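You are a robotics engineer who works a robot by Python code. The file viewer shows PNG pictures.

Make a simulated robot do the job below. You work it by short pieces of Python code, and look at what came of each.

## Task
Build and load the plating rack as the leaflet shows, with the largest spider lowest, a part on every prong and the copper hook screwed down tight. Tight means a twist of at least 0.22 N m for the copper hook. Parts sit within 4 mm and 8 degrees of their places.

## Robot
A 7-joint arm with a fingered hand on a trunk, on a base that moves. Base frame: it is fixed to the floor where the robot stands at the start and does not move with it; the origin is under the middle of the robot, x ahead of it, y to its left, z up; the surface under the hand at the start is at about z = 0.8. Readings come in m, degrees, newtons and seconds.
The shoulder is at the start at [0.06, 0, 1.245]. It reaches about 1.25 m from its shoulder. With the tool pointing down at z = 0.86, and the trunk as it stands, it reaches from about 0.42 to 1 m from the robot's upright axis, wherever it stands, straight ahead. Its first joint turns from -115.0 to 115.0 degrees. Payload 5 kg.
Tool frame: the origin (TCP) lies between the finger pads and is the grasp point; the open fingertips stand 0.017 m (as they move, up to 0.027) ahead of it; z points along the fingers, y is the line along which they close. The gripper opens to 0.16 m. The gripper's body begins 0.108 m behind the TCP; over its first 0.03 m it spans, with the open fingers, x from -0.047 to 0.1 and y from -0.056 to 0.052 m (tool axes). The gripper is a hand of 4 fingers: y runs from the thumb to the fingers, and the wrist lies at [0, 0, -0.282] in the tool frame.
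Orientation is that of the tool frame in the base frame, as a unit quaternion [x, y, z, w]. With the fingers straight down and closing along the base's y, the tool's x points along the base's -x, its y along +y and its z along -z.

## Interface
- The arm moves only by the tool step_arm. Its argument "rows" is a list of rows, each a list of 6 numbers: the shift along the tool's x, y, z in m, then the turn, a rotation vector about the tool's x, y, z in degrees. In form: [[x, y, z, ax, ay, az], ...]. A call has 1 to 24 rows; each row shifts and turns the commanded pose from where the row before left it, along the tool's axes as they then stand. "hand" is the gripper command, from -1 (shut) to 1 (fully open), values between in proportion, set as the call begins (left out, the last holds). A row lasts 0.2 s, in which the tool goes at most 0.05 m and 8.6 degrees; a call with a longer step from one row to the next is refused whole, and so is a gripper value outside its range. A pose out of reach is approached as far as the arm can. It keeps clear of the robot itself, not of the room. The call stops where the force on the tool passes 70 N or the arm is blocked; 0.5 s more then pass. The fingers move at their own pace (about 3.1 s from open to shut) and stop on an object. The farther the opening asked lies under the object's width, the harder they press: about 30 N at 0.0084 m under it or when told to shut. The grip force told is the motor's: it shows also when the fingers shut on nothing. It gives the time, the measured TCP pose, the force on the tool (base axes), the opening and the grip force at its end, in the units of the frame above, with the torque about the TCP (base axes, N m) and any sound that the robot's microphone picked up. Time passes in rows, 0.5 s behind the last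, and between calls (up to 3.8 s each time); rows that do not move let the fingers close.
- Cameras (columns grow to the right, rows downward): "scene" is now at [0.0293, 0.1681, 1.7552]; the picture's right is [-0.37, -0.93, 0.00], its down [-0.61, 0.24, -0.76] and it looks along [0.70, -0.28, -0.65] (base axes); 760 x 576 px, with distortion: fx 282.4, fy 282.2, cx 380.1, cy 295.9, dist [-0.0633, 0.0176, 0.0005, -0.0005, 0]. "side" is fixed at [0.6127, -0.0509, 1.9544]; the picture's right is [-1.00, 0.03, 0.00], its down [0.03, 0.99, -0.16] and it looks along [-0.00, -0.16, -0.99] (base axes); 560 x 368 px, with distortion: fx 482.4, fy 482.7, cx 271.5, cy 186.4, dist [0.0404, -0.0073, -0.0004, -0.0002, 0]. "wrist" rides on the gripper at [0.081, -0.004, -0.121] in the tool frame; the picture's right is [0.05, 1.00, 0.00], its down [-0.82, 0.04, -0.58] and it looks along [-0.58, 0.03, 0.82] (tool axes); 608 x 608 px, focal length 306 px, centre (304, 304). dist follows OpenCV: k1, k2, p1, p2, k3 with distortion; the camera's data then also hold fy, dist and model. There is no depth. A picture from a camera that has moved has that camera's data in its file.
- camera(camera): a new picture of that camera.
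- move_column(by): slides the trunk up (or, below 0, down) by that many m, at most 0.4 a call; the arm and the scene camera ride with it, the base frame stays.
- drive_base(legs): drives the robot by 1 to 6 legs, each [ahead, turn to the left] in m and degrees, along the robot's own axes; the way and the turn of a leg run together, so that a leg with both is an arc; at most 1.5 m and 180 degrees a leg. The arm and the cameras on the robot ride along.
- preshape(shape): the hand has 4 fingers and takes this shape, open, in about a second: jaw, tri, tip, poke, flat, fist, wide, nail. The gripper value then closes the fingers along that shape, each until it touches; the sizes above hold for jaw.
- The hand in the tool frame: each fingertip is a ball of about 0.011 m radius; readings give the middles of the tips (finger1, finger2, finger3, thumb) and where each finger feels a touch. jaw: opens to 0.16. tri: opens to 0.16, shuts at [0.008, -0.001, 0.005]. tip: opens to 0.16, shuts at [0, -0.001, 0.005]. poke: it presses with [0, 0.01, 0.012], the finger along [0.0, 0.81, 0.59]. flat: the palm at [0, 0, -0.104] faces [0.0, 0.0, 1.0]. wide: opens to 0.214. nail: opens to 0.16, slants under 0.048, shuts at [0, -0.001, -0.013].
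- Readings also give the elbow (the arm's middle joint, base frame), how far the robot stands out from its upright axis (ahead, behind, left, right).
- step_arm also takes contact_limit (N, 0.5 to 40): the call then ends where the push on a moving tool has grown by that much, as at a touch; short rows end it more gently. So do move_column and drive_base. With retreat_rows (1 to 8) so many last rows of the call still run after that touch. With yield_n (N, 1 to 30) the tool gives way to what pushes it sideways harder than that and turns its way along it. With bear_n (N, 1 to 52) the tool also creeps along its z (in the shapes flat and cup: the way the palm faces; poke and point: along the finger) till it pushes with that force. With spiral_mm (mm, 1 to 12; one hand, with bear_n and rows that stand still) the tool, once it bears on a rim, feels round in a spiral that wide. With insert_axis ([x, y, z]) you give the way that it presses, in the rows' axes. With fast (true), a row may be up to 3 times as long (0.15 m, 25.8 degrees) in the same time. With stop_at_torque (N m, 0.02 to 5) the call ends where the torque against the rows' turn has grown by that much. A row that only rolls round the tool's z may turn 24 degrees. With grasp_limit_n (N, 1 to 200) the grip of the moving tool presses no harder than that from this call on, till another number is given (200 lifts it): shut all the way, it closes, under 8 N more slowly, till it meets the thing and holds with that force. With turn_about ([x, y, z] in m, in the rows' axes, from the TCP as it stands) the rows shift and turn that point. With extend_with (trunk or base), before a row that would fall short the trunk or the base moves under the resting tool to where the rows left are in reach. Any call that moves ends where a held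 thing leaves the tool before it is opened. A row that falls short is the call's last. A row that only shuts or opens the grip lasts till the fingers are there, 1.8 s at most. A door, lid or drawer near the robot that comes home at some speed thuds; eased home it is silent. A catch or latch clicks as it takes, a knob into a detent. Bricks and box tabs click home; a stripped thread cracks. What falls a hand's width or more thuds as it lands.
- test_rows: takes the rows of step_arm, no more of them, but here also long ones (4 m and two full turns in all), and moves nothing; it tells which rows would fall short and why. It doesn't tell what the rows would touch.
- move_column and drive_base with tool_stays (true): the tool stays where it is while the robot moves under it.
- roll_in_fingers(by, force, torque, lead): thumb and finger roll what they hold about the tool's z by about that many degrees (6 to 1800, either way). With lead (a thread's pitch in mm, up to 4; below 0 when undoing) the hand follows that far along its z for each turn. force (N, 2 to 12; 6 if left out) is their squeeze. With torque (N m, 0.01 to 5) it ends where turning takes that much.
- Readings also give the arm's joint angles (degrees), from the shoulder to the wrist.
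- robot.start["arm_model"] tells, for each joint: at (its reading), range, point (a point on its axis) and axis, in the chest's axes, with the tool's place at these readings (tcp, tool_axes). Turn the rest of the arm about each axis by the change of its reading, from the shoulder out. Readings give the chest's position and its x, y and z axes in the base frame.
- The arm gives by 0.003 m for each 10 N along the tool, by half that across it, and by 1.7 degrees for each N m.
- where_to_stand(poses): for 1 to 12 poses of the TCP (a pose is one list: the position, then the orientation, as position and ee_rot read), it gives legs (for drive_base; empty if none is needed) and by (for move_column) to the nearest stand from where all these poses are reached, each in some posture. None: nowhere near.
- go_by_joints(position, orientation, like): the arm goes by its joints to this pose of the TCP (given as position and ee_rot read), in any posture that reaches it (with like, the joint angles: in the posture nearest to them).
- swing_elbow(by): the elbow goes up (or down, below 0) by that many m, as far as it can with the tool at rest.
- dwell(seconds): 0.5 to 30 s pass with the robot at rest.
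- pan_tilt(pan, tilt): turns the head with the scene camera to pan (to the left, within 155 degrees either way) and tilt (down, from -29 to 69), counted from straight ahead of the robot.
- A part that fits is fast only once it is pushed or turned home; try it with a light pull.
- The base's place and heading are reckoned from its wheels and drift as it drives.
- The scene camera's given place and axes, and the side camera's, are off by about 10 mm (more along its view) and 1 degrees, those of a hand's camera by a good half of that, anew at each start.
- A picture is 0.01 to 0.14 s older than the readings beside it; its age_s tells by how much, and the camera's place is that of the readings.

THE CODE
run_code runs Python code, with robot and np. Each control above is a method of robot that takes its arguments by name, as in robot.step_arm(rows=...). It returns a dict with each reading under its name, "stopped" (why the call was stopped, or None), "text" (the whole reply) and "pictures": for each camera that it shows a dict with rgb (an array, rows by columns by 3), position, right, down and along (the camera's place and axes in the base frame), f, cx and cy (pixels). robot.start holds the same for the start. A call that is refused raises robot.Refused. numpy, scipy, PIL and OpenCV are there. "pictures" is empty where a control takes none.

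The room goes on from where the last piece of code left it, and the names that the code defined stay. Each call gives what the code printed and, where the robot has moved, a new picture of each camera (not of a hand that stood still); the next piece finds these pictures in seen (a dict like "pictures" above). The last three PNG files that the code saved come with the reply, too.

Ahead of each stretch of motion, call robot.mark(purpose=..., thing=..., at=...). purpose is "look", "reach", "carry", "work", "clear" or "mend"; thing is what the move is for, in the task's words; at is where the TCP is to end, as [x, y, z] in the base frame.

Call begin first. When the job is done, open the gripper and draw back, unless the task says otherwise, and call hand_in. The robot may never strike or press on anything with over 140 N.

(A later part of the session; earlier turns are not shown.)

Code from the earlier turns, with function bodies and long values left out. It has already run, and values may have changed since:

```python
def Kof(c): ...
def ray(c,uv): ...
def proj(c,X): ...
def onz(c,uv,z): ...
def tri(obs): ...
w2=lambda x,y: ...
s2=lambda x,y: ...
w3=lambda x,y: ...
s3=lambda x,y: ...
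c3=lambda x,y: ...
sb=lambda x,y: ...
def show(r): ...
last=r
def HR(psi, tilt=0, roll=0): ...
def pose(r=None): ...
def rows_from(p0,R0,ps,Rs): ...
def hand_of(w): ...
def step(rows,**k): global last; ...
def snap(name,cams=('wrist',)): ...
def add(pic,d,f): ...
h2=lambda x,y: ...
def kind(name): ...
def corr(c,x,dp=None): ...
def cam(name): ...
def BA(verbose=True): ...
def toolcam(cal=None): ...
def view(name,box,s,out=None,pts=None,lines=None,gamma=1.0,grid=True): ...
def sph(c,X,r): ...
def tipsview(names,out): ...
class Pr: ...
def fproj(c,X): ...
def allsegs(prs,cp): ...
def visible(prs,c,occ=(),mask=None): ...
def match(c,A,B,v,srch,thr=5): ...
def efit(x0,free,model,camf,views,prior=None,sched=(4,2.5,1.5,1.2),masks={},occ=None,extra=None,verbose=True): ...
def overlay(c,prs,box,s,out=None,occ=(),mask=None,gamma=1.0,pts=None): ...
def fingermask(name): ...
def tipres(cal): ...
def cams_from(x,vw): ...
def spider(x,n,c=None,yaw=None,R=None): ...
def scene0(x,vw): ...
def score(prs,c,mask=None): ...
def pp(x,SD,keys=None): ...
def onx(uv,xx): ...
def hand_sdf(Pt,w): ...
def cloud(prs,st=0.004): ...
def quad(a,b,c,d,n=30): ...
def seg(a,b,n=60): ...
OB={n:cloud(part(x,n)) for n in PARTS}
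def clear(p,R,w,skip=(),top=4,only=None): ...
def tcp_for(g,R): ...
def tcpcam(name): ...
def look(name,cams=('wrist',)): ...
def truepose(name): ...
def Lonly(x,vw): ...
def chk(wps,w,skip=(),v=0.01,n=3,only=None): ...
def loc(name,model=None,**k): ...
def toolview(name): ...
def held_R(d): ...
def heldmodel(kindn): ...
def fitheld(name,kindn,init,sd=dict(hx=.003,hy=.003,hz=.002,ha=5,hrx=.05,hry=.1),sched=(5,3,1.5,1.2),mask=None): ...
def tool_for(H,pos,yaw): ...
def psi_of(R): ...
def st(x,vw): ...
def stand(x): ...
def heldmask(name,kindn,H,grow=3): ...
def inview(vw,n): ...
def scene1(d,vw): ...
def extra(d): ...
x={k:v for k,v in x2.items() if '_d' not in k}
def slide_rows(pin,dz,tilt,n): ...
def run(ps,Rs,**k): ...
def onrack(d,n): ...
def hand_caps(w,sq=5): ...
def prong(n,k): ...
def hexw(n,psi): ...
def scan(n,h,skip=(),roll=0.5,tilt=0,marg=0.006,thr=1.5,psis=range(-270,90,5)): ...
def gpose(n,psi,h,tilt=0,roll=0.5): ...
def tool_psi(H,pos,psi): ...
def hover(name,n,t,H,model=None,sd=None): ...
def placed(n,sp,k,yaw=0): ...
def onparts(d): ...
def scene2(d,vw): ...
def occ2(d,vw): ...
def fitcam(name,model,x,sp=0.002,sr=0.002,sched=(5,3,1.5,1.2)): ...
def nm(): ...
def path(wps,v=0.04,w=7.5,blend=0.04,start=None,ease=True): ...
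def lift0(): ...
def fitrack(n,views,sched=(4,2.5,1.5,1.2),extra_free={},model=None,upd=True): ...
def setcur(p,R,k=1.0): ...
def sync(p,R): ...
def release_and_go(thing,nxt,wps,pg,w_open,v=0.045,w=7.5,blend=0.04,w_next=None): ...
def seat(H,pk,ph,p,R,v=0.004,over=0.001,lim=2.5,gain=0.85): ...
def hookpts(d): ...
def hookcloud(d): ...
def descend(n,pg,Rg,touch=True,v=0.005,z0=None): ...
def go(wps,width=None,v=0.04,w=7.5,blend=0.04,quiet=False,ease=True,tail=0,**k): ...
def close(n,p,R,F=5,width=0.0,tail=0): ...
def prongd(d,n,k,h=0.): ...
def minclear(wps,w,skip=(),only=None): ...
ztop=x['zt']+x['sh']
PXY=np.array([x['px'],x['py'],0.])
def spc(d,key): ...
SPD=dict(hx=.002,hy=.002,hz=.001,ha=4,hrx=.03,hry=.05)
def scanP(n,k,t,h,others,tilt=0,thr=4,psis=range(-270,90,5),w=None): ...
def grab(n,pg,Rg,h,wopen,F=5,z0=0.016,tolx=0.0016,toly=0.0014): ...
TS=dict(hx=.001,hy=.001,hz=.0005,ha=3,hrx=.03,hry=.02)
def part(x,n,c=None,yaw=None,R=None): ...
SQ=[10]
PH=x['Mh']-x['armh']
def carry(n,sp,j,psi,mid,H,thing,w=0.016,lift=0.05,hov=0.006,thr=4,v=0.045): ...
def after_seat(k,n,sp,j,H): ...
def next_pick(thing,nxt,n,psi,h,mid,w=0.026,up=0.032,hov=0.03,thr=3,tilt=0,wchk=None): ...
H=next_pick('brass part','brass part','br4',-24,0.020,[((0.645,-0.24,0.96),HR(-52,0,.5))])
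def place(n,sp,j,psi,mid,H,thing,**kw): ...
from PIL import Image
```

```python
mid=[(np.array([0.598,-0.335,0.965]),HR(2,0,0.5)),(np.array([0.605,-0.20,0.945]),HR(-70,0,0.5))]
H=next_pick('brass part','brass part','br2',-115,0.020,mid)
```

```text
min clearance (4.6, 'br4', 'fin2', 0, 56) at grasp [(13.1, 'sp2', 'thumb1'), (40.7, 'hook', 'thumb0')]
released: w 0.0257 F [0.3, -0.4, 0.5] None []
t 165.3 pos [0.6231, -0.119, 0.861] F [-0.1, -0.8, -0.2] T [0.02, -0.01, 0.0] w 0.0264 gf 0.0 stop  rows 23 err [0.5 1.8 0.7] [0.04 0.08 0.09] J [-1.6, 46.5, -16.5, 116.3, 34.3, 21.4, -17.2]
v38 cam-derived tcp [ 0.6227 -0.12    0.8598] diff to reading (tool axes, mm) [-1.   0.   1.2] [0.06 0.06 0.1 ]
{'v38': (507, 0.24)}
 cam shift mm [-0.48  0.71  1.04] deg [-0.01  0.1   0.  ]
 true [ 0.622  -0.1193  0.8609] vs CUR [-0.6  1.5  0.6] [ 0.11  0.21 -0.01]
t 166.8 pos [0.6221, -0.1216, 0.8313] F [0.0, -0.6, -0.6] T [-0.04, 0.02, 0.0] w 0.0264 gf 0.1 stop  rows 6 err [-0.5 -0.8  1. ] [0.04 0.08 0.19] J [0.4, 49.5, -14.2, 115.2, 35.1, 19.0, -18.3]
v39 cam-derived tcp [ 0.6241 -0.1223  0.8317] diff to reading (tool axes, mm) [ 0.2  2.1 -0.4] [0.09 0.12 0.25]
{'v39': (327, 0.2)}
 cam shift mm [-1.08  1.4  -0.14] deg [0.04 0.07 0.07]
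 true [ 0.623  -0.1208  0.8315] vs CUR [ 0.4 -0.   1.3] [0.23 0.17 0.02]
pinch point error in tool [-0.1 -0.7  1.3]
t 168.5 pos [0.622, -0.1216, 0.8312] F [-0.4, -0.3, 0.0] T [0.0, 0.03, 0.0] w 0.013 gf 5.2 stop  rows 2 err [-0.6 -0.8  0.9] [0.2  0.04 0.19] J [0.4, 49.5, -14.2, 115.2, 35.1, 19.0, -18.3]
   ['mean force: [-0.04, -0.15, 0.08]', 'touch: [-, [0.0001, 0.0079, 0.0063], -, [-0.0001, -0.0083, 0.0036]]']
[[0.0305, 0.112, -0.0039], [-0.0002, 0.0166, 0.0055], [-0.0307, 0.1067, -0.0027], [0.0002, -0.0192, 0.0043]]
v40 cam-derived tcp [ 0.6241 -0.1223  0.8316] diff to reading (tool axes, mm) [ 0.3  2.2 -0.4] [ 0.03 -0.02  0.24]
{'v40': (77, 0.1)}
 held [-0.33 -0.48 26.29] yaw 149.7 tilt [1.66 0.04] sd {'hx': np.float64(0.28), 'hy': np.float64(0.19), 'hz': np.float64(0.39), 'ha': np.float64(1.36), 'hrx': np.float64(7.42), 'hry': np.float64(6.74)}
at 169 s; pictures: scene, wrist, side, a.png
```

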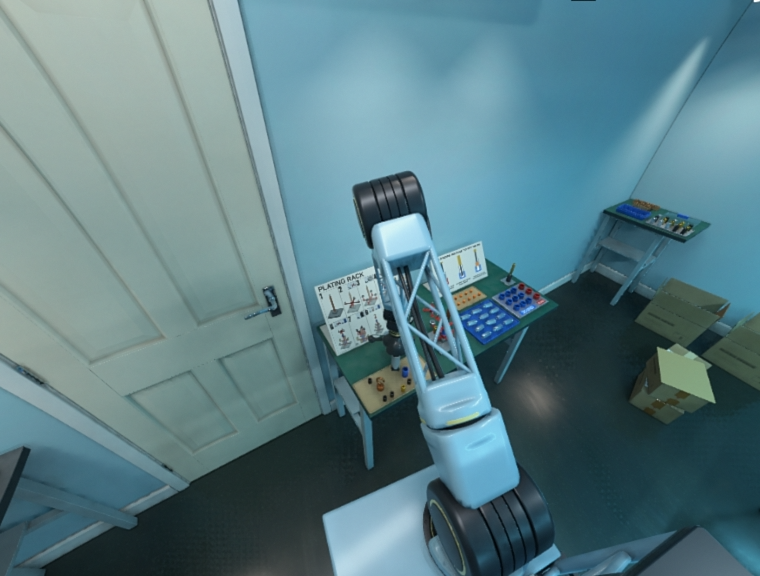

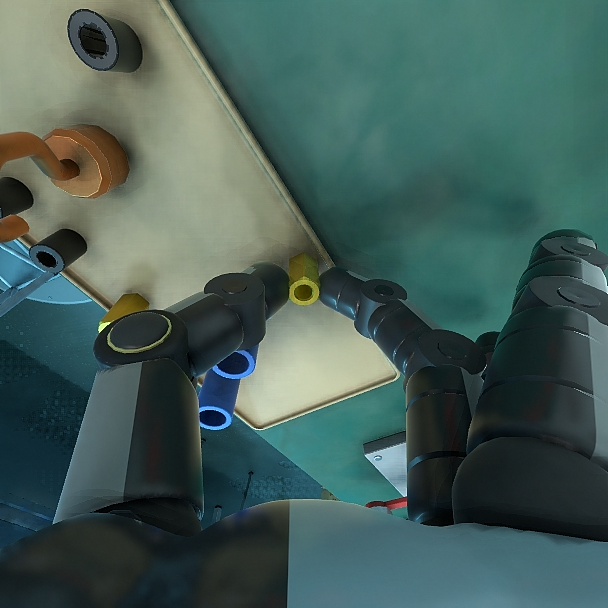

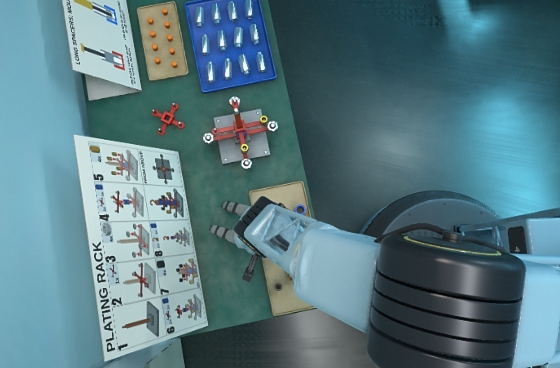

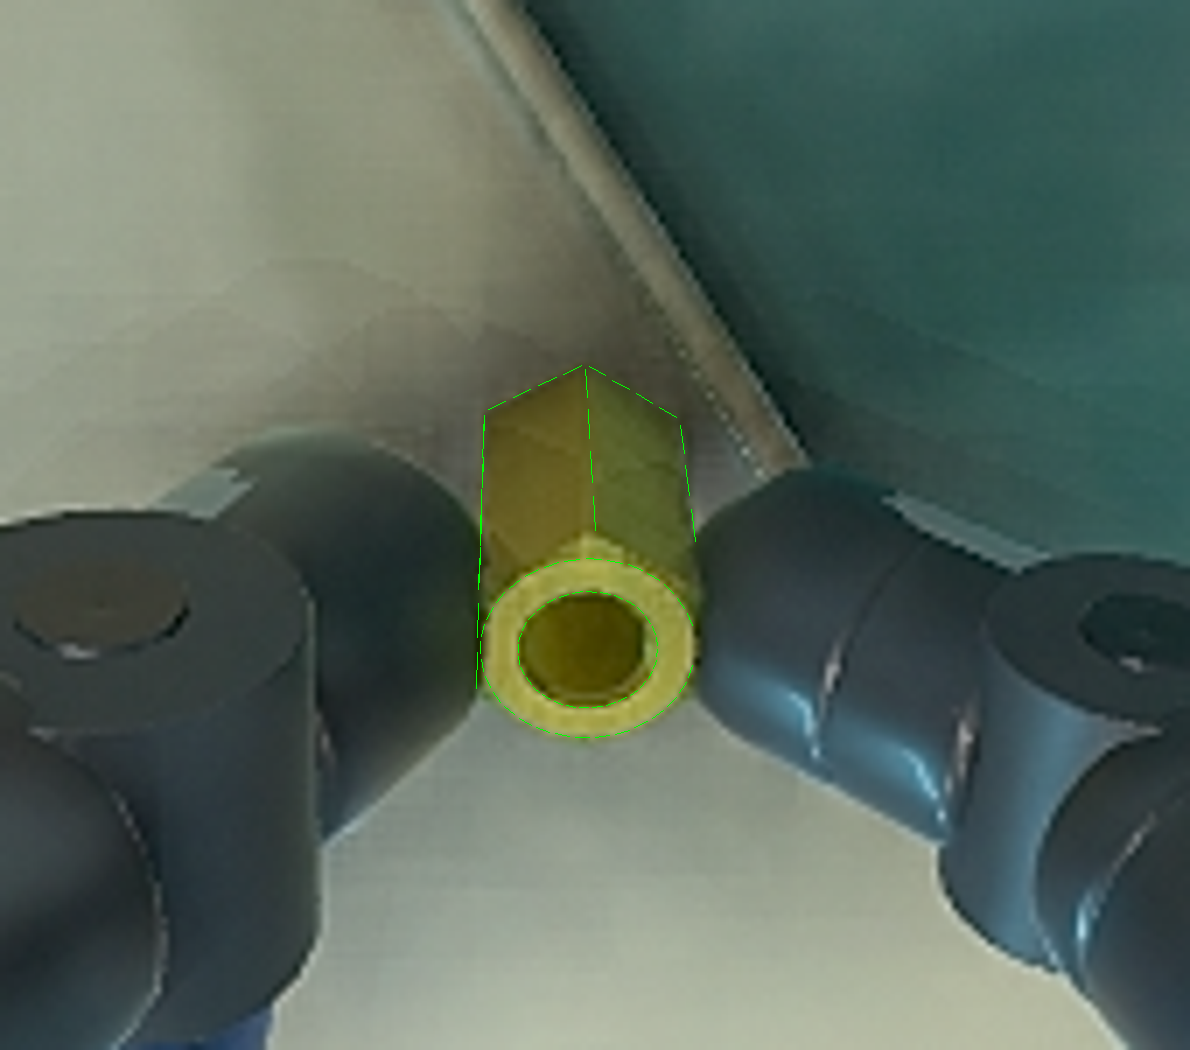

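```python
pk=prong('M',3)
mid=[(np.array([0.645,-0.29,1.055]),HR(-108,0,0.5)),(np.array([pk[0]-0.002,pk[1]-0.006,1.06]),HR(-100,0,0.5))]
res=place('br2','M',3,-100,mid,H,'brass part',lift=0.06)
```

```text
min clearance (14.4, 'sp2', 'thumb1', 0, 58)
part clearance (np.float64(0.014678786732035829), 'stand')
t 172.5 pos [0.6835, -0.427, 0.9426] F [-0.7, 0.6, -1.6] T [-0.02, -0.01, -0.05] w 0.013 gf 4.8 stop  rows 18 err [ 2.1 -1.8 -0.8] [0.36 0.16 0.03] J [21.8, 50.9, -19.5, 88.7, 23.5, 43.1, -41.6]
   ['touch: [-, [0.0001, 0.0067, 0.0059], -, [-0.0003, -0.008, 0.0041]]']
v41 cam-derived tcp [ 0.682  -0.4276  0.9427] diff to reading (tool axes, mm) [-0.9 -1.4 -0.1] [-0.07 -0.13  0.06]
{'v41': (69, 0.18)}
 held [-0.24 -0.6  26.21] yaw 148.8 tilt [2.03 0.23] sd {'hx': np.float64(0.25), 'hy': np.float64(0.12), 'hz': np.float64(0.42), 'ha': np.float64(0.86), 'hrx': np.float64(5.47), 'hry': np.float64(6.44)}
{'v41': (836, 0.32)}
 cam shift mm [-0.26  1.61  0.62] deg [-0.06 -0.    0.13]
 true [ 0.6819 -0.4261  0.9434] vs CUR [ 0.5 -0.9 -0.1] vs reading [-1.6  0.9  0.8] [0.16 0.12 0.09]
{'v41': (896, 0.31)}
Mx 671.68±0.04; My -370.68±0.06; Mz 888.26±0.22; Ma 10.09±0.04; Mrx -37.79±3.15; Mry -55.42±3.77
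prong - hole mm [ -1.8   1.4 -21.8] part axis deg [ 0.5 -0.3]
correction mm [ -1.8   1.4 -21.8]
t 174.4 pos [0.6792, -0.4258, 0.9206] F [0.2, 0.5, 0.1] T [0.0, 0.0, 0.02] w 0.013 gf 5.2 stop  rows 8 err [-1.3 -0.8 -0.1] [ 0.33  0.13 -0.01] J [21.7, 52.5, -19.6, 89.0, 24.8, 41.6, -42.6]
   ['touch: [-, [0.0006, 0.0077, 0.0062], -, [0.0005, -0.0085, 0.0032]]']
v42 cam-derived tcp [ 0.6813 -0.4259  0.9197] diff to reading (tool axes, mm) [0.2 2.  1. ] [-0.11 -0.07  0.02]
{'v42': (76, 0.22)}
 held [-0.37 -0.38 26.3 ] yaw 149.3 tilt [ 1.57 -0.09] sd {'hx': np.float64(0.25), 'hy': np.float64(0.13), 'hz': np.float64(0.41), 'ha': np.float64(0.93), 'hrx': np.float64(5.6), 'hry': np.float64(6.09)}
{'v42': (762, 0.32)}
Mx 672.02±0.05; My -370.61±0.07; Mz 887.53±0.21; Ma 9.83±0.05; Mrx -5.35±3.50; Mry -34.04±3.60
seat error mm [-0.5  0.3  2. ]
at 174 s; pictures: scene, wrist, side, b.png, a.png
```

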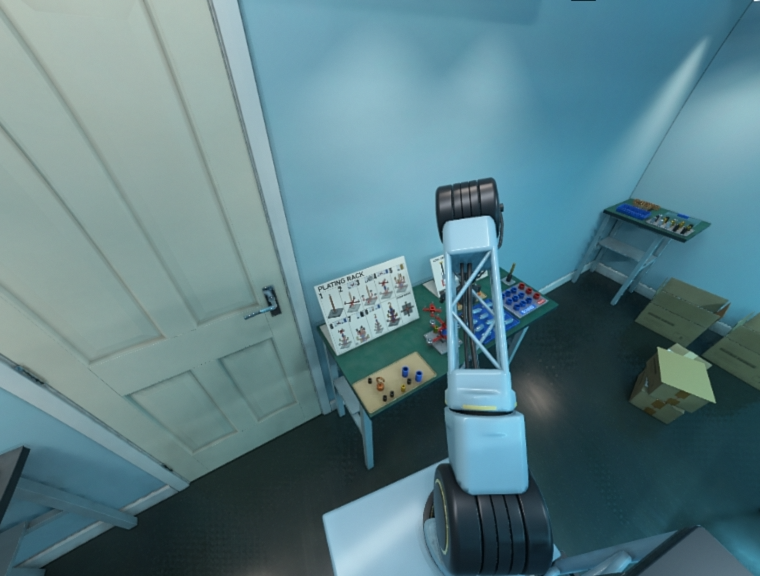

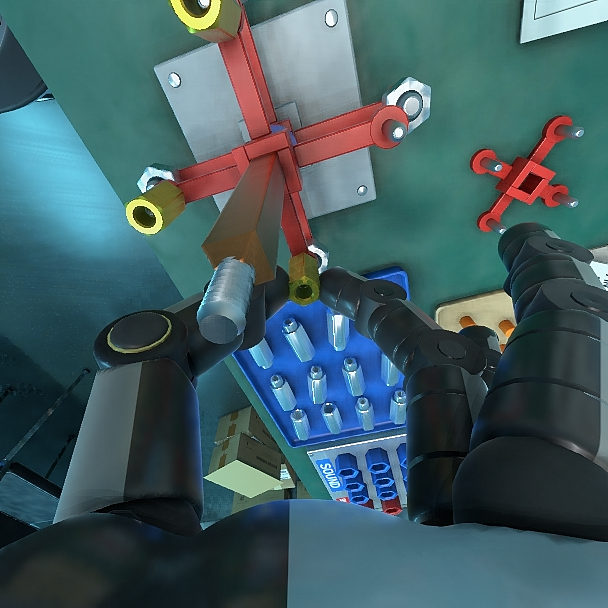

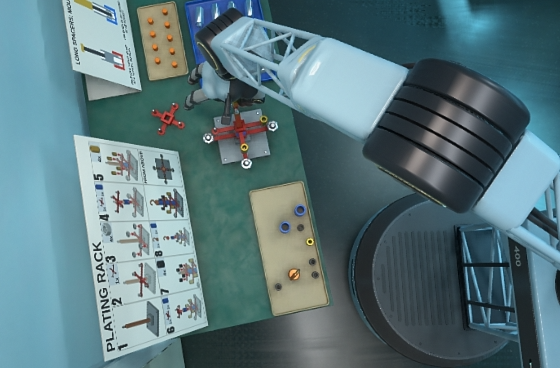

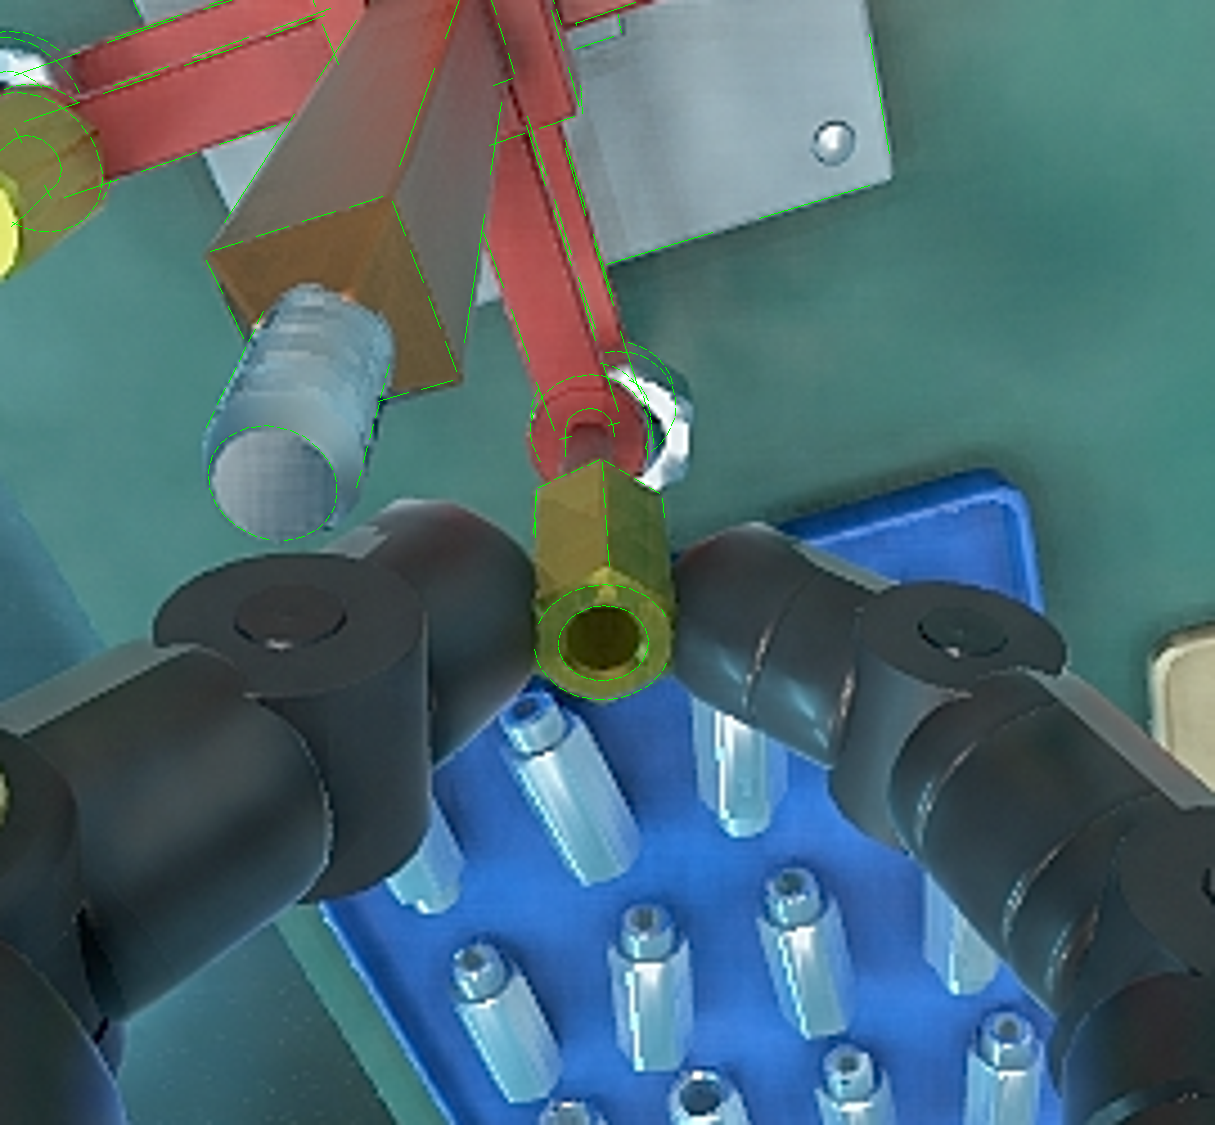

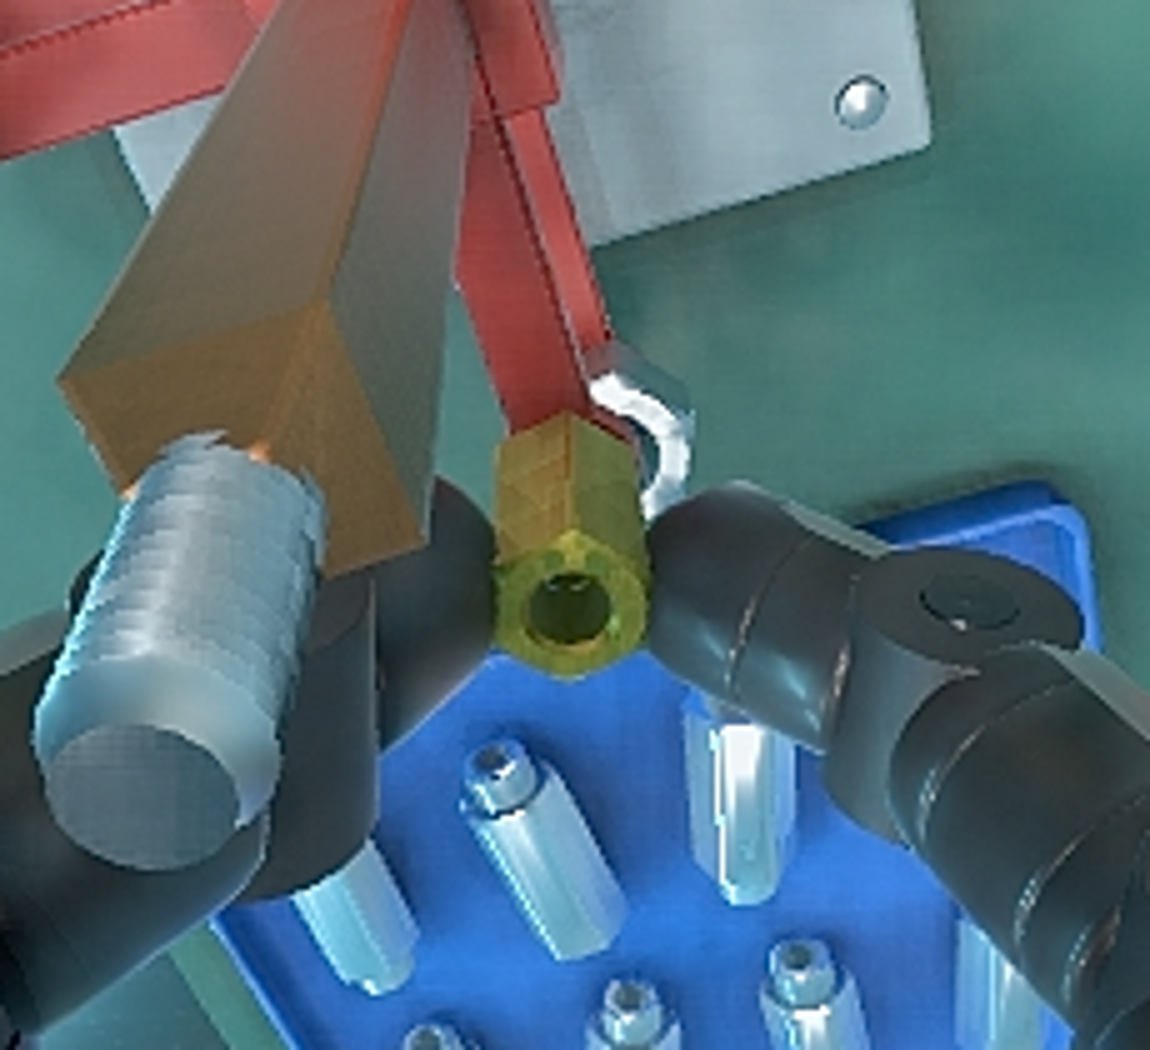

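```python
SQ[0]=5
scan('br1',0.020,skip=('rim',),psis=range(-140,20,3))
print(x['Mz'])
```

```text
br1 -107(29):3.0 sp2/fin1 | -104(-28):4.8 sp2/fin1 | -101(-25):6.3 sp2/fin1 | -98(-22):8.0 sp2/fin1 | -95(-19):9.9 sp2/fin1 | -92(-16):11.9 sp2/fin1 | -89(-13):14.1 sp2/fin1 | -86(-10):16.2 sp2/fin1 | -83(-7):18.5 sp2/fin1 | -80(-4):20.7 sp2/fin1 | -77(-1):22.2 bk1/fin2 | -74(2):21.0 hook/spareC+10 | -71(5):17.6 hook/spareC+10 | -68(8):13.6 hook/spareC+11 | -65(11):9.3 hook/spareC+11 | -62(14):4.9 hook/spareC+11 | -35(-19):4.5 hook/spareC+11 | -32(-16):6.4 hook/fin1 | -29(-13):2.9 bk4/spareC-12
0.8868038398531273
at 174 s; pictures: none, as the robot has not moved
```

```python
pk=prong('M',3)
mid=[(np.array([pk[0]-0.002,pk[1]-0.002,1.055]),HR(-98,0,0.5)),(np.array([0.60,-0.29,1.045]),HR(-88,0,0.5))]
H=next_pick('brass part','brass part','br1',-76,0.020,mid)
```

```text
min clearance (4.7, 'br1', 'thumb2', 61, 63) at grasp [(23.1, 'bk1', 'fin2'), (23.4, 'hook', 'spareC+10')]
released: w 0.025 F [-0.2, 0.4, 0.1] None []
t 180.0 pos [0.5176, -0.1064, 0.8602] F [-0.1, -0.5, 0.7] T [-0.01, -0.01, -0.02] w 0.0251 gf 0.0 stop  rows 17 err [ 0.2 -0.2 -0.1] [ 0.1   0.02 -0.28] J [9.4, 41.1, -4.3, 131.0, 23.1, 8.1, -49.3]
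v43 cam-derived tcp [ 0.5176 -0.1063  0.86  ] diff to reading (tool axes, mm) [0.1 0.1 0.2] [-0.04 -0.05  0.01]
{'v43': (613, 0.24)}
 cam shift mm [-0.84  0.05 -0.52] deg [-0.03  0.03 -0.01]
 true [ 0.5167 -0.1063  0.8595] vs CUR [-0.7 -0.1 -0.8] [ 0.03  0.01 -0.31]
t 181.5 pos [0.5182, -0.1057, 0.8301] F [-0.4, 0.7, -0.1] T [0.01, 0.0, -0.03] w 0.0251 gf 0.1 stop  rows 6 err [ 0.8  0.5 -0.2] [ 0.12 -0.14  0.29] J [11.0, 44.9, -2.4, 129.9, 22.9, 5.2, -49.7]
v44 cam-derived tcp [ 0.5198 -0.1059  0.8291] diff to reading (tool axes, mm) [-0.6  1.5  1. ] [0.09 0.09 0.13]
{'v44': (510, 0.24)}
 cam shift mm [-1.41  0.49  1.2 ] deg [-0.07  0.02  0.03]
 true [ 0.5184 -0.1055  0.8304] vs CUR [1.  0.6 0.2] [ 0.11 -0.01  0.19]
pinch point error in tool [-0.4 -1.4  0.2]
t 183.0 pos [0.5181, -0.1057, 0.8303] F [-0.3, -0.6, 0.4] T [-0.04, 0.02, -0.02] w 0.0107 gf 5.0 stop  rows 2 err [0.7 0.5 0. ] [ 0.12 -0.14  0.29] J [11.0, 44.9, -2.3, 129.9, 22.9, 5.2, -49.7]
   ['mean force: [-0.17, 0.0, 0.14]', 'touch: [-, [0.0012, 0.0069, 0.006], -, [0.0001, -0.008, 0.0045]]']
[[0.0296, 0.1113, -0.0044], [-0.0005, 0.0154, 0.0069], [-0.0309, 0.1119, -0.005], [0.0006, -0.0186, 0.0036]]
v45 cam-derived tcp [ 0.5197 -0.1059  0.8293] diff to reading (tool axes, mm) [-0.6  1.5  1. ] [0.08 0.1  0.13]
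{'v45': (86, 0.14)}
 held [-0.86 -0.62 25.11] yaw 88.5 tilt [1.26 0.09] sd {'hx': np.float64(0.27), 'hy': np.float64(0.11), 'hz': np.float64(0.39), 'ha': np.float64(0.91), 'hrx': np.float64(4.81), 'hry': np.float64(6.35)}
at 183 s; pictures: scene, wrist, side, a.png
```

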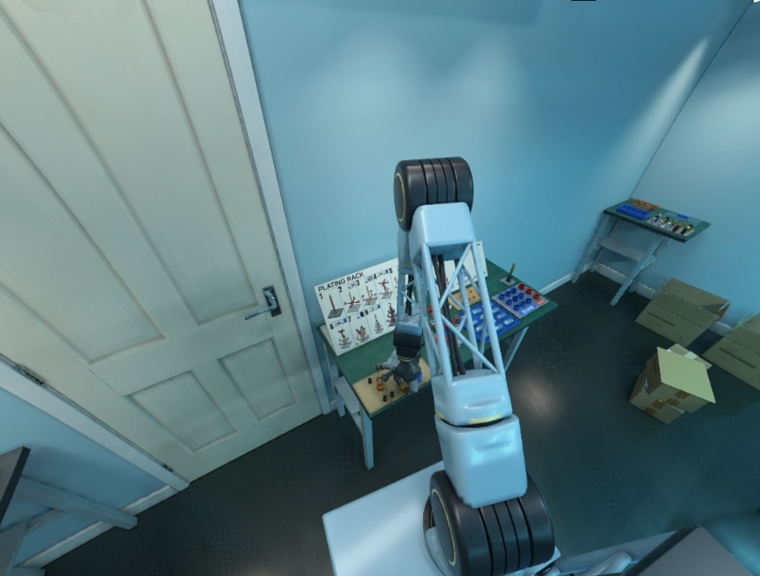

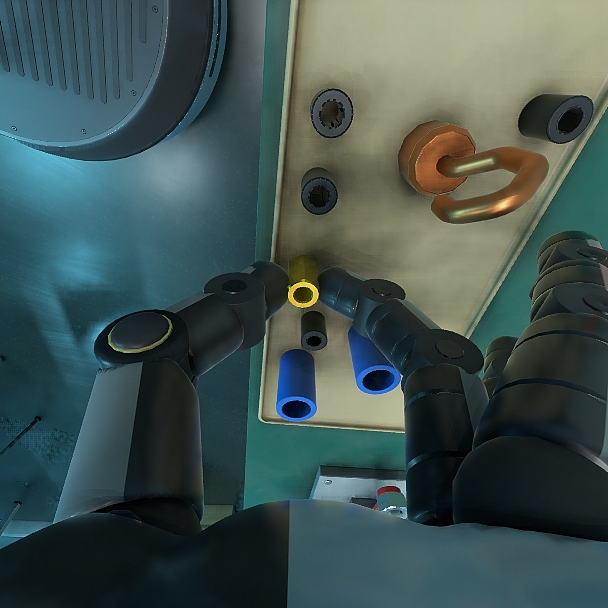

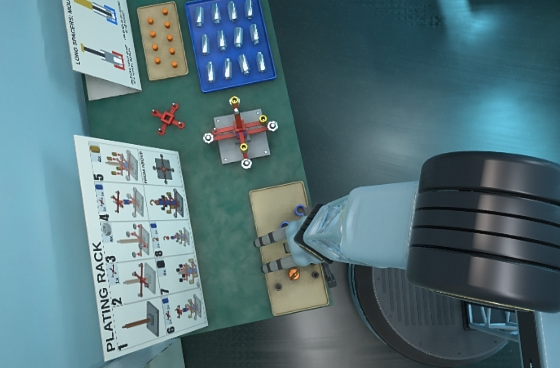

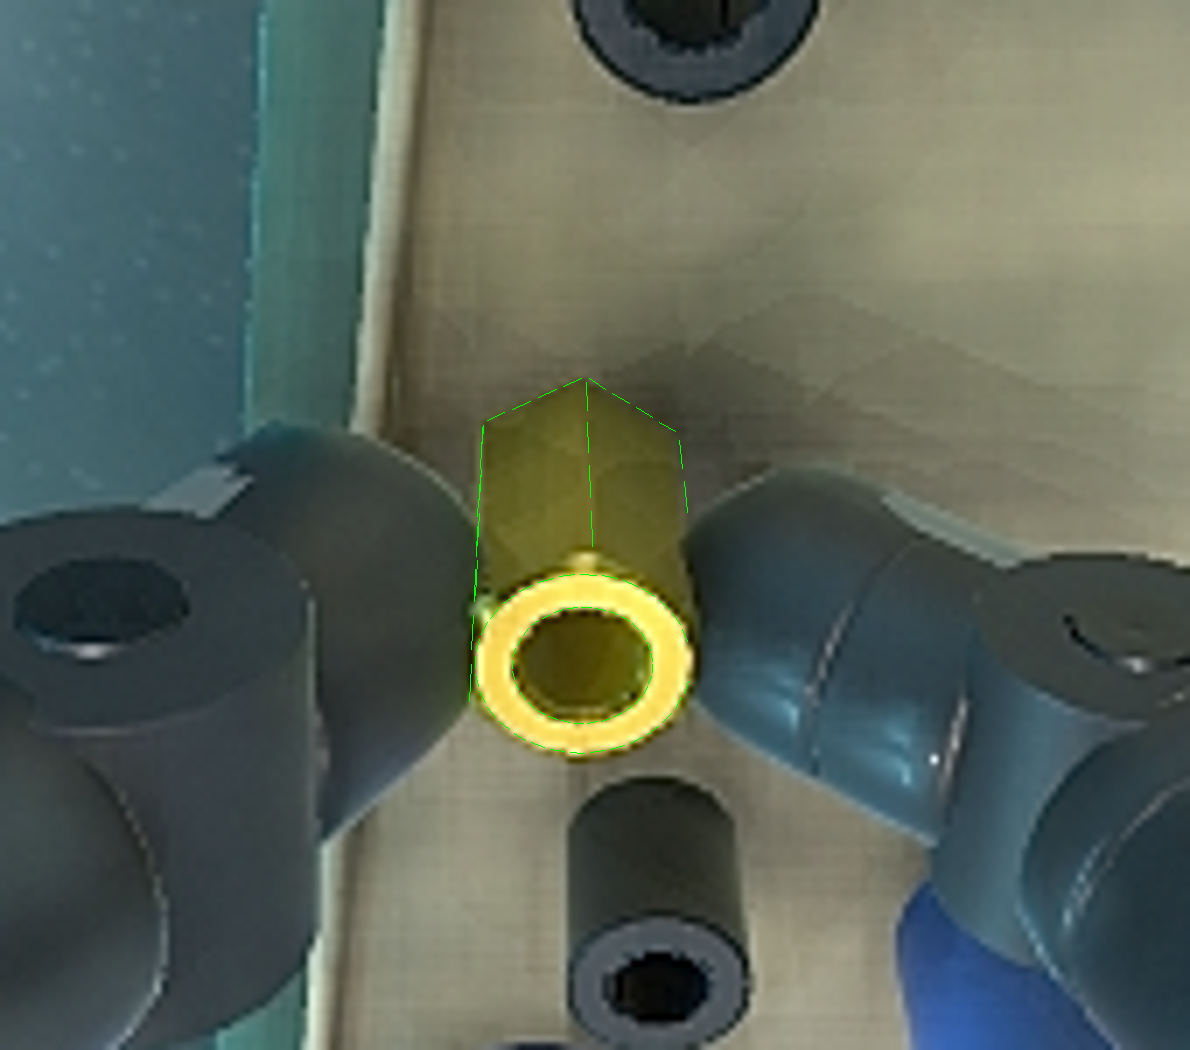

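```python
pk=prong('M',0)
mid=[(np.array([0.66,-0.23,0.965]),HR(-112,0,0.5)),(np.array([pk[0]-0.004,pk[1]+0.03,0.98]),HR(-135,0,0.5))]
res=place('br1','M',0,-135,mid,H,'brass part',lift=0.07)
```

```text
min clearance (19.8, 'M', 'thumb2', 46, 47)
part clearance (np.float64(0.023759481402116436), 'bk1')
t 186.7 pos [0.7295, -0.3598, 0.9409] F [-0.4, -0.7, -0.5] T [0.05, 0.03, 0.05] w 0.0108 gf 4.6 stop  rows 16 err [ 1.7  0.7 -1.4] [0.03 0.07 0.18] J [8.6, 54.1, -30.0, 87.4, 33.3, 46.3, -6.3]
   ['touch: [-, [-0.0006, 0.0085, 0.0057], -, [0.0, -0.0076, 0.0053]]']
v46 cam-derived tcp [ 0.7296 -0.3599  0.9392] diff to reading (tool axes, mm) [-0.   0.1  1.7] [-0.06  0.03  0.19]
{'v46': (75, 0.18)}
 held [-0.87 -1.   25.1 ] yaw 88.9 tilt [2.49 0.06] sd {'hx': np.float64(0.24), 'hy': np.float64(0.13), 'hz': np.float64(0.39), 'ha': np.float64(1.17), 'hrx': np.float64(5.47), 'hry': np.float64(5.63)}
{'v46': (813, 0.31)}
 cam shift mm [1.15 1.66 0.9 ] deg [-0.07  0.14  0.07]
 true [ 0.7305 -0.3585  0.9403] vs CUR [ 2.7  2.  -2. ] vs reading [ 1.   1.3 -0.6] [-0.07  0.14  0.06]
{'v46': (818, 0.29)}
Mx 671.96±0.19; My -370.73±0.13; Mz 887.60±0.27; Ma 9.60±0.14; Mrx -2.47±3.71; Mry -1.26±6.37
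prong - hole mm [ -2.3  -2.4 -22.9] part axis deg [ 1.  -0.8]
correction mm [ -2.3  -2.4 -22.9]
t 188.7 pos [0.727, -0.3608, 0.9182] F [0.0, -0.1, -1.1] T [0.01, -0.01, 0.03] w 0.0108 gf 5.1 stop  rows 8 err [-1.8 -0.6  1.8] [-0.01 -0.12  0.14] J [9.0, 55.8, -29.8, 87.6, 34.8, 44.9, -7.6]
   ['touch: [-, [-0.0005, 0.0079, 0.0062], -, [0.0002, -0.0079, 0.005]]']
v47 cam-derived tcp [ 0.7275 -0.3626  0.9175] diff to reading (tool axes, mm) [-0.9  1.6  0.7] [0.06 0.02 0.18]
{'v47': (73, 0.12)}
 held [-0.82 -0.6  25.11] yaw 88.5 tilt [1.61 0.21] sd {'hx': np.float64(0.25), 'hy': np.float64(0.15), 'hz': np.float64(0.4), 'ha': np.float64(1.38), 'hrx': np.float64(5.94), 'hry': np.float64(5.69)}
{'v47': (738, 0.3)}
Mx 671.40±0.19; My -370.65±0.13; Mz 887.30±0.26; Ma 9.49±0.16; Mrx -2.57±3.95; Mry -6.40±5.74
seat error mm [-0.3  0.1  0.6]
at 189 s; pictures: scene, wrist, side, b.png, a.png
```

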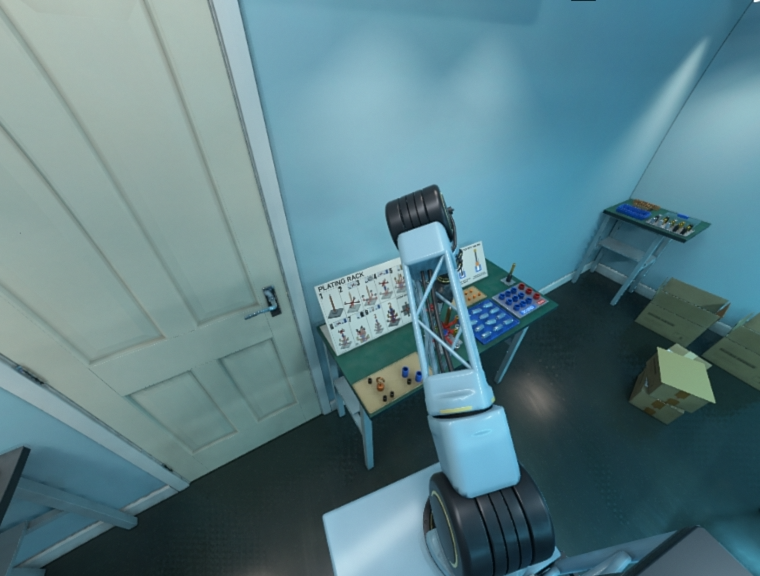

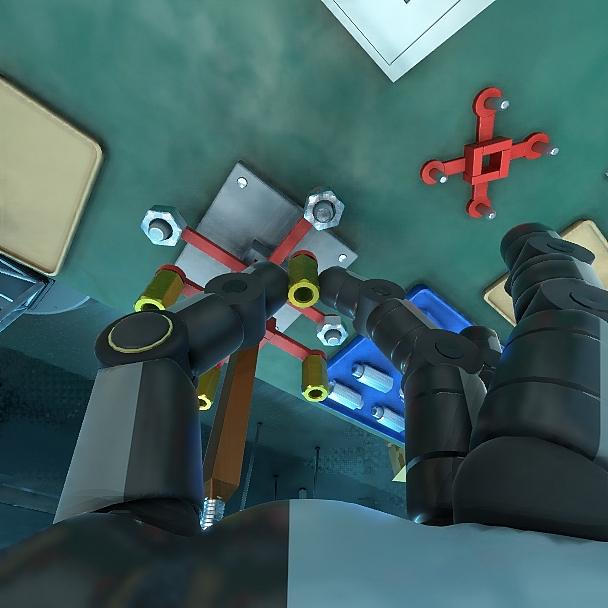

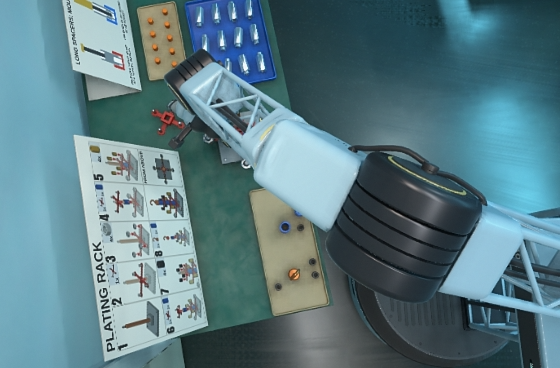

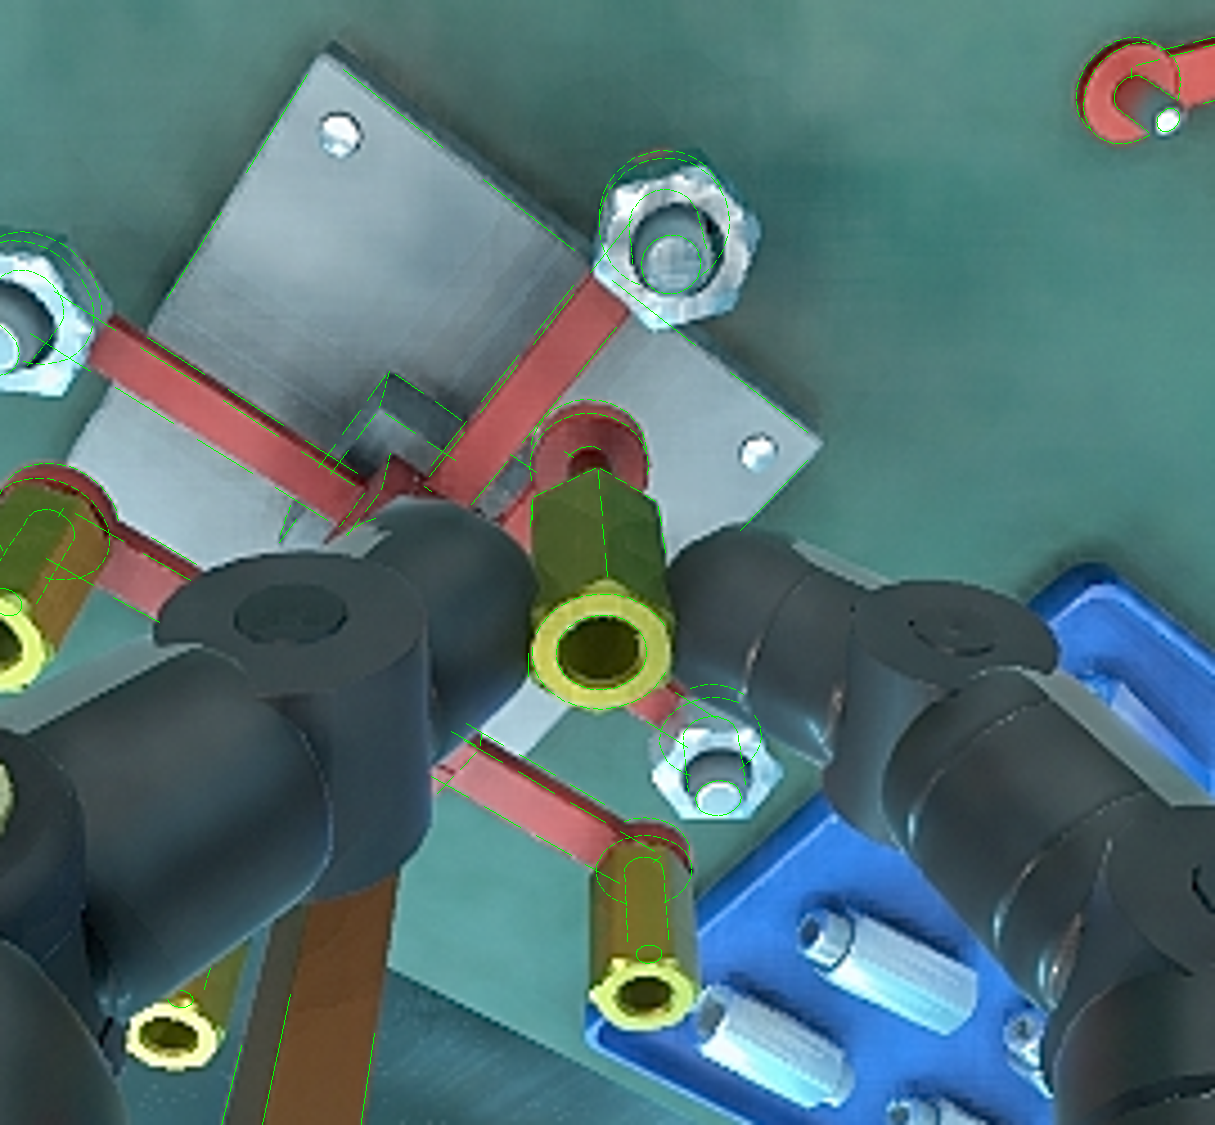

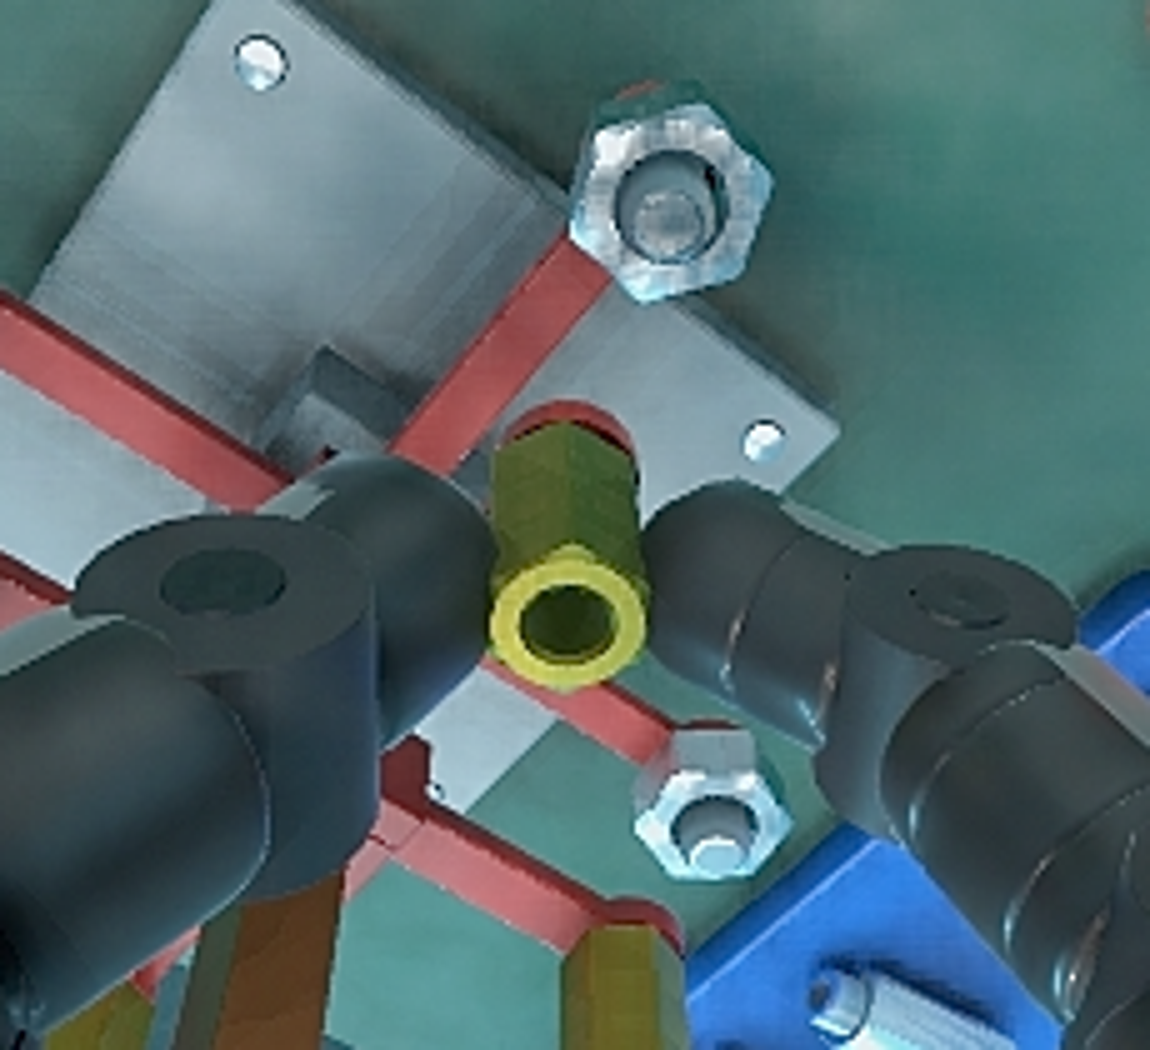

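```python
SQ[0]=5
scan('sp2',0.032,skip=('rim',),marg=0.011,psis=range(-200,20,5))
SQ[0]=10
for psi in range(-200,30,15):
    R=HR(psi,0,0.5); p=tcp_for(PXY+[0,0,0.9028+0.032],R); print(psi,clear(p,R,0.036,top=2,skip=('stand',)),clear(p,R,0.036,top=1,only=('stand',)))
for psi in (17.35,-72.65,-162.65):
    R=HR(psi,0,1); p=tcp_for([x['Sx'],x['Sy'],x['zt']+0.012],R); print(psi,p,clear(p,R,0.045,top=4))
print(PXY,ztop,SPD,TS)
```

```text
sp2 -200(0):1.7 sp1/fin2 | -195(0):5.0 sp1/fin2 | -190(0):8.2 sp1/fin1 | -185(0):11.5 sp1/fin2 | -180(0):14.7 sp1/fin2 | -175(0):17.7 sp1/fin2 | -170(0):20.5 sp1/fin2 | -165(0):23.1 sp1/fin2 | -160(0):21.3 bk1/thumb2 | -155(0):19.2 bk1/thumb2 | -150(0):17.0 bk1/thumb2 | -145(0):14.9 bk1/thumb2 | -140(0):12.8 bk1/thumb2 | -135(0):10.5 bk1/tnail | -130(0):7.7 bk1/tnail | -125(0):4.9 bk1/tnail | -120(0):2.1 bk1/tnail | -20(0):2.2 sp1/thumb2 | 10(0):2.6 hook/spare-12
-200 [(16.2, 'br3', 'tnail'), (20.5, 'br2', 'fin2')] [(9.6, 'stand', 'thumb2')]
-185 [(13.9, 'br3', 'tnail'), (16.6, 'br2', 'fin2')] [(10.8, 'stand', 'thumb2')]
-170 [(13.5, 'br3', 'thumb2'), (14.9, 'br2', 'fin2')] [(11.7, 'stand', 'thumb2')]
-155 [(14.3, 'br3', 'tnail'), (15.8, 'br2', 'fin2')] [(10.7, 'stand', 'thumb2')]
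-140 [(16.9, 'br3', 'tnail'), (20.0, 'br2', 'fin2')] [(9.6, 'stand', 'thumb2')]
-125 [(22.8, 'M', 'fnail'), (23.2, 'br3', 'tnail')] [(9.2, 'stand', 'thumb2')]
-110 [(16.2, 'br4', 'tnail'), (19.9, 'br1', 'fin2')] [(9.6, 'stand', 'thumb2')]
-95 [(13.3, 'br4', 'tnail'), (16.2, 'br1', 'fin2')] [(10.8, 'stand', 'thumb2')]
-80 [(13.0, 'br4', 'thumb2'), (15.1, 'br1', 'fin2')] [(11.7, 'stand', 'thumb2')]
-65 [(13.8, 'br4', 'tnail'), (16.1, 'br1', 'fin2')] [(10.7, 'stand', 'thumb2')]
-50 [(18.0, 'br4', 'tnail'), (20.4, 'br1', 'fin2')] [(9.6, 'stand', 'thumb2')]
-35 [(23.0, 'M', 'fnail'), (23.9, 'br2', 'tnail')] [(9.2, 'stand', 'thumb2')]
-20 [(17.7, 'br2', 'tnail'), (19.4, 'br3', 'fin2')] [(9.6, 'stand', 'thumb2')]
-5 [(15.0, 'br2', 'tnail'), (15.2, 'br3', 'fin2')] [(10.8, 'stand', 'thumb2')]
10 [(13.9, 'br2', 'thumb2'), (14.5, 'br3', 'fin2')] [(11.7, 'stand', 'thumb2')]
25 [(14.5, 'br2', 'tnail'), (16.0, 'br3', 'fin2')] [(10.7, 'stand', 'thumb2')]
17.35 [ 0.8532 -0.42    0.8183] [(-10.5, 'leaflet', 'spareD-11'), (4.9, 'S', 'thumb2'), (25.9, 'nut3', 'spareC+11'), (28.4, 'L', 'spareD+12')]
-72.65 [ 0.8544 -0.4206  0.8183] [(4.9, 'S', 'thumb2'), (32.9, 'leaflet', 'palm'), (53.5, 'card2', 'spareC-10'), (54.1, 'other', 'thumb1')]
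-162.65 [ 0.8538 -0.4218  0.8183] [(-10.1, 'other', 'spareC-12'), (4.1, 'S', 'thumb2'), (4.1, 'card2', 'spareD+12'), (25.2, 'leaflet', 'thumb0')]
[ 0.6714 -0.3702  0.    ] 1.0132279175567374 {'hx': 0.002, 'hy': 0.002, 'hz': 0.001, 'ha': 4, 'hrx': 0.03, 'hry': 0.05} {'hx': 0.001, 'hy': 0.001, 'hz': 0.0005, 'ha': 3, 'hrx': 0.03, 'hry': 0.02}
at 189 s; pictures: none, as the robot has not moved
```

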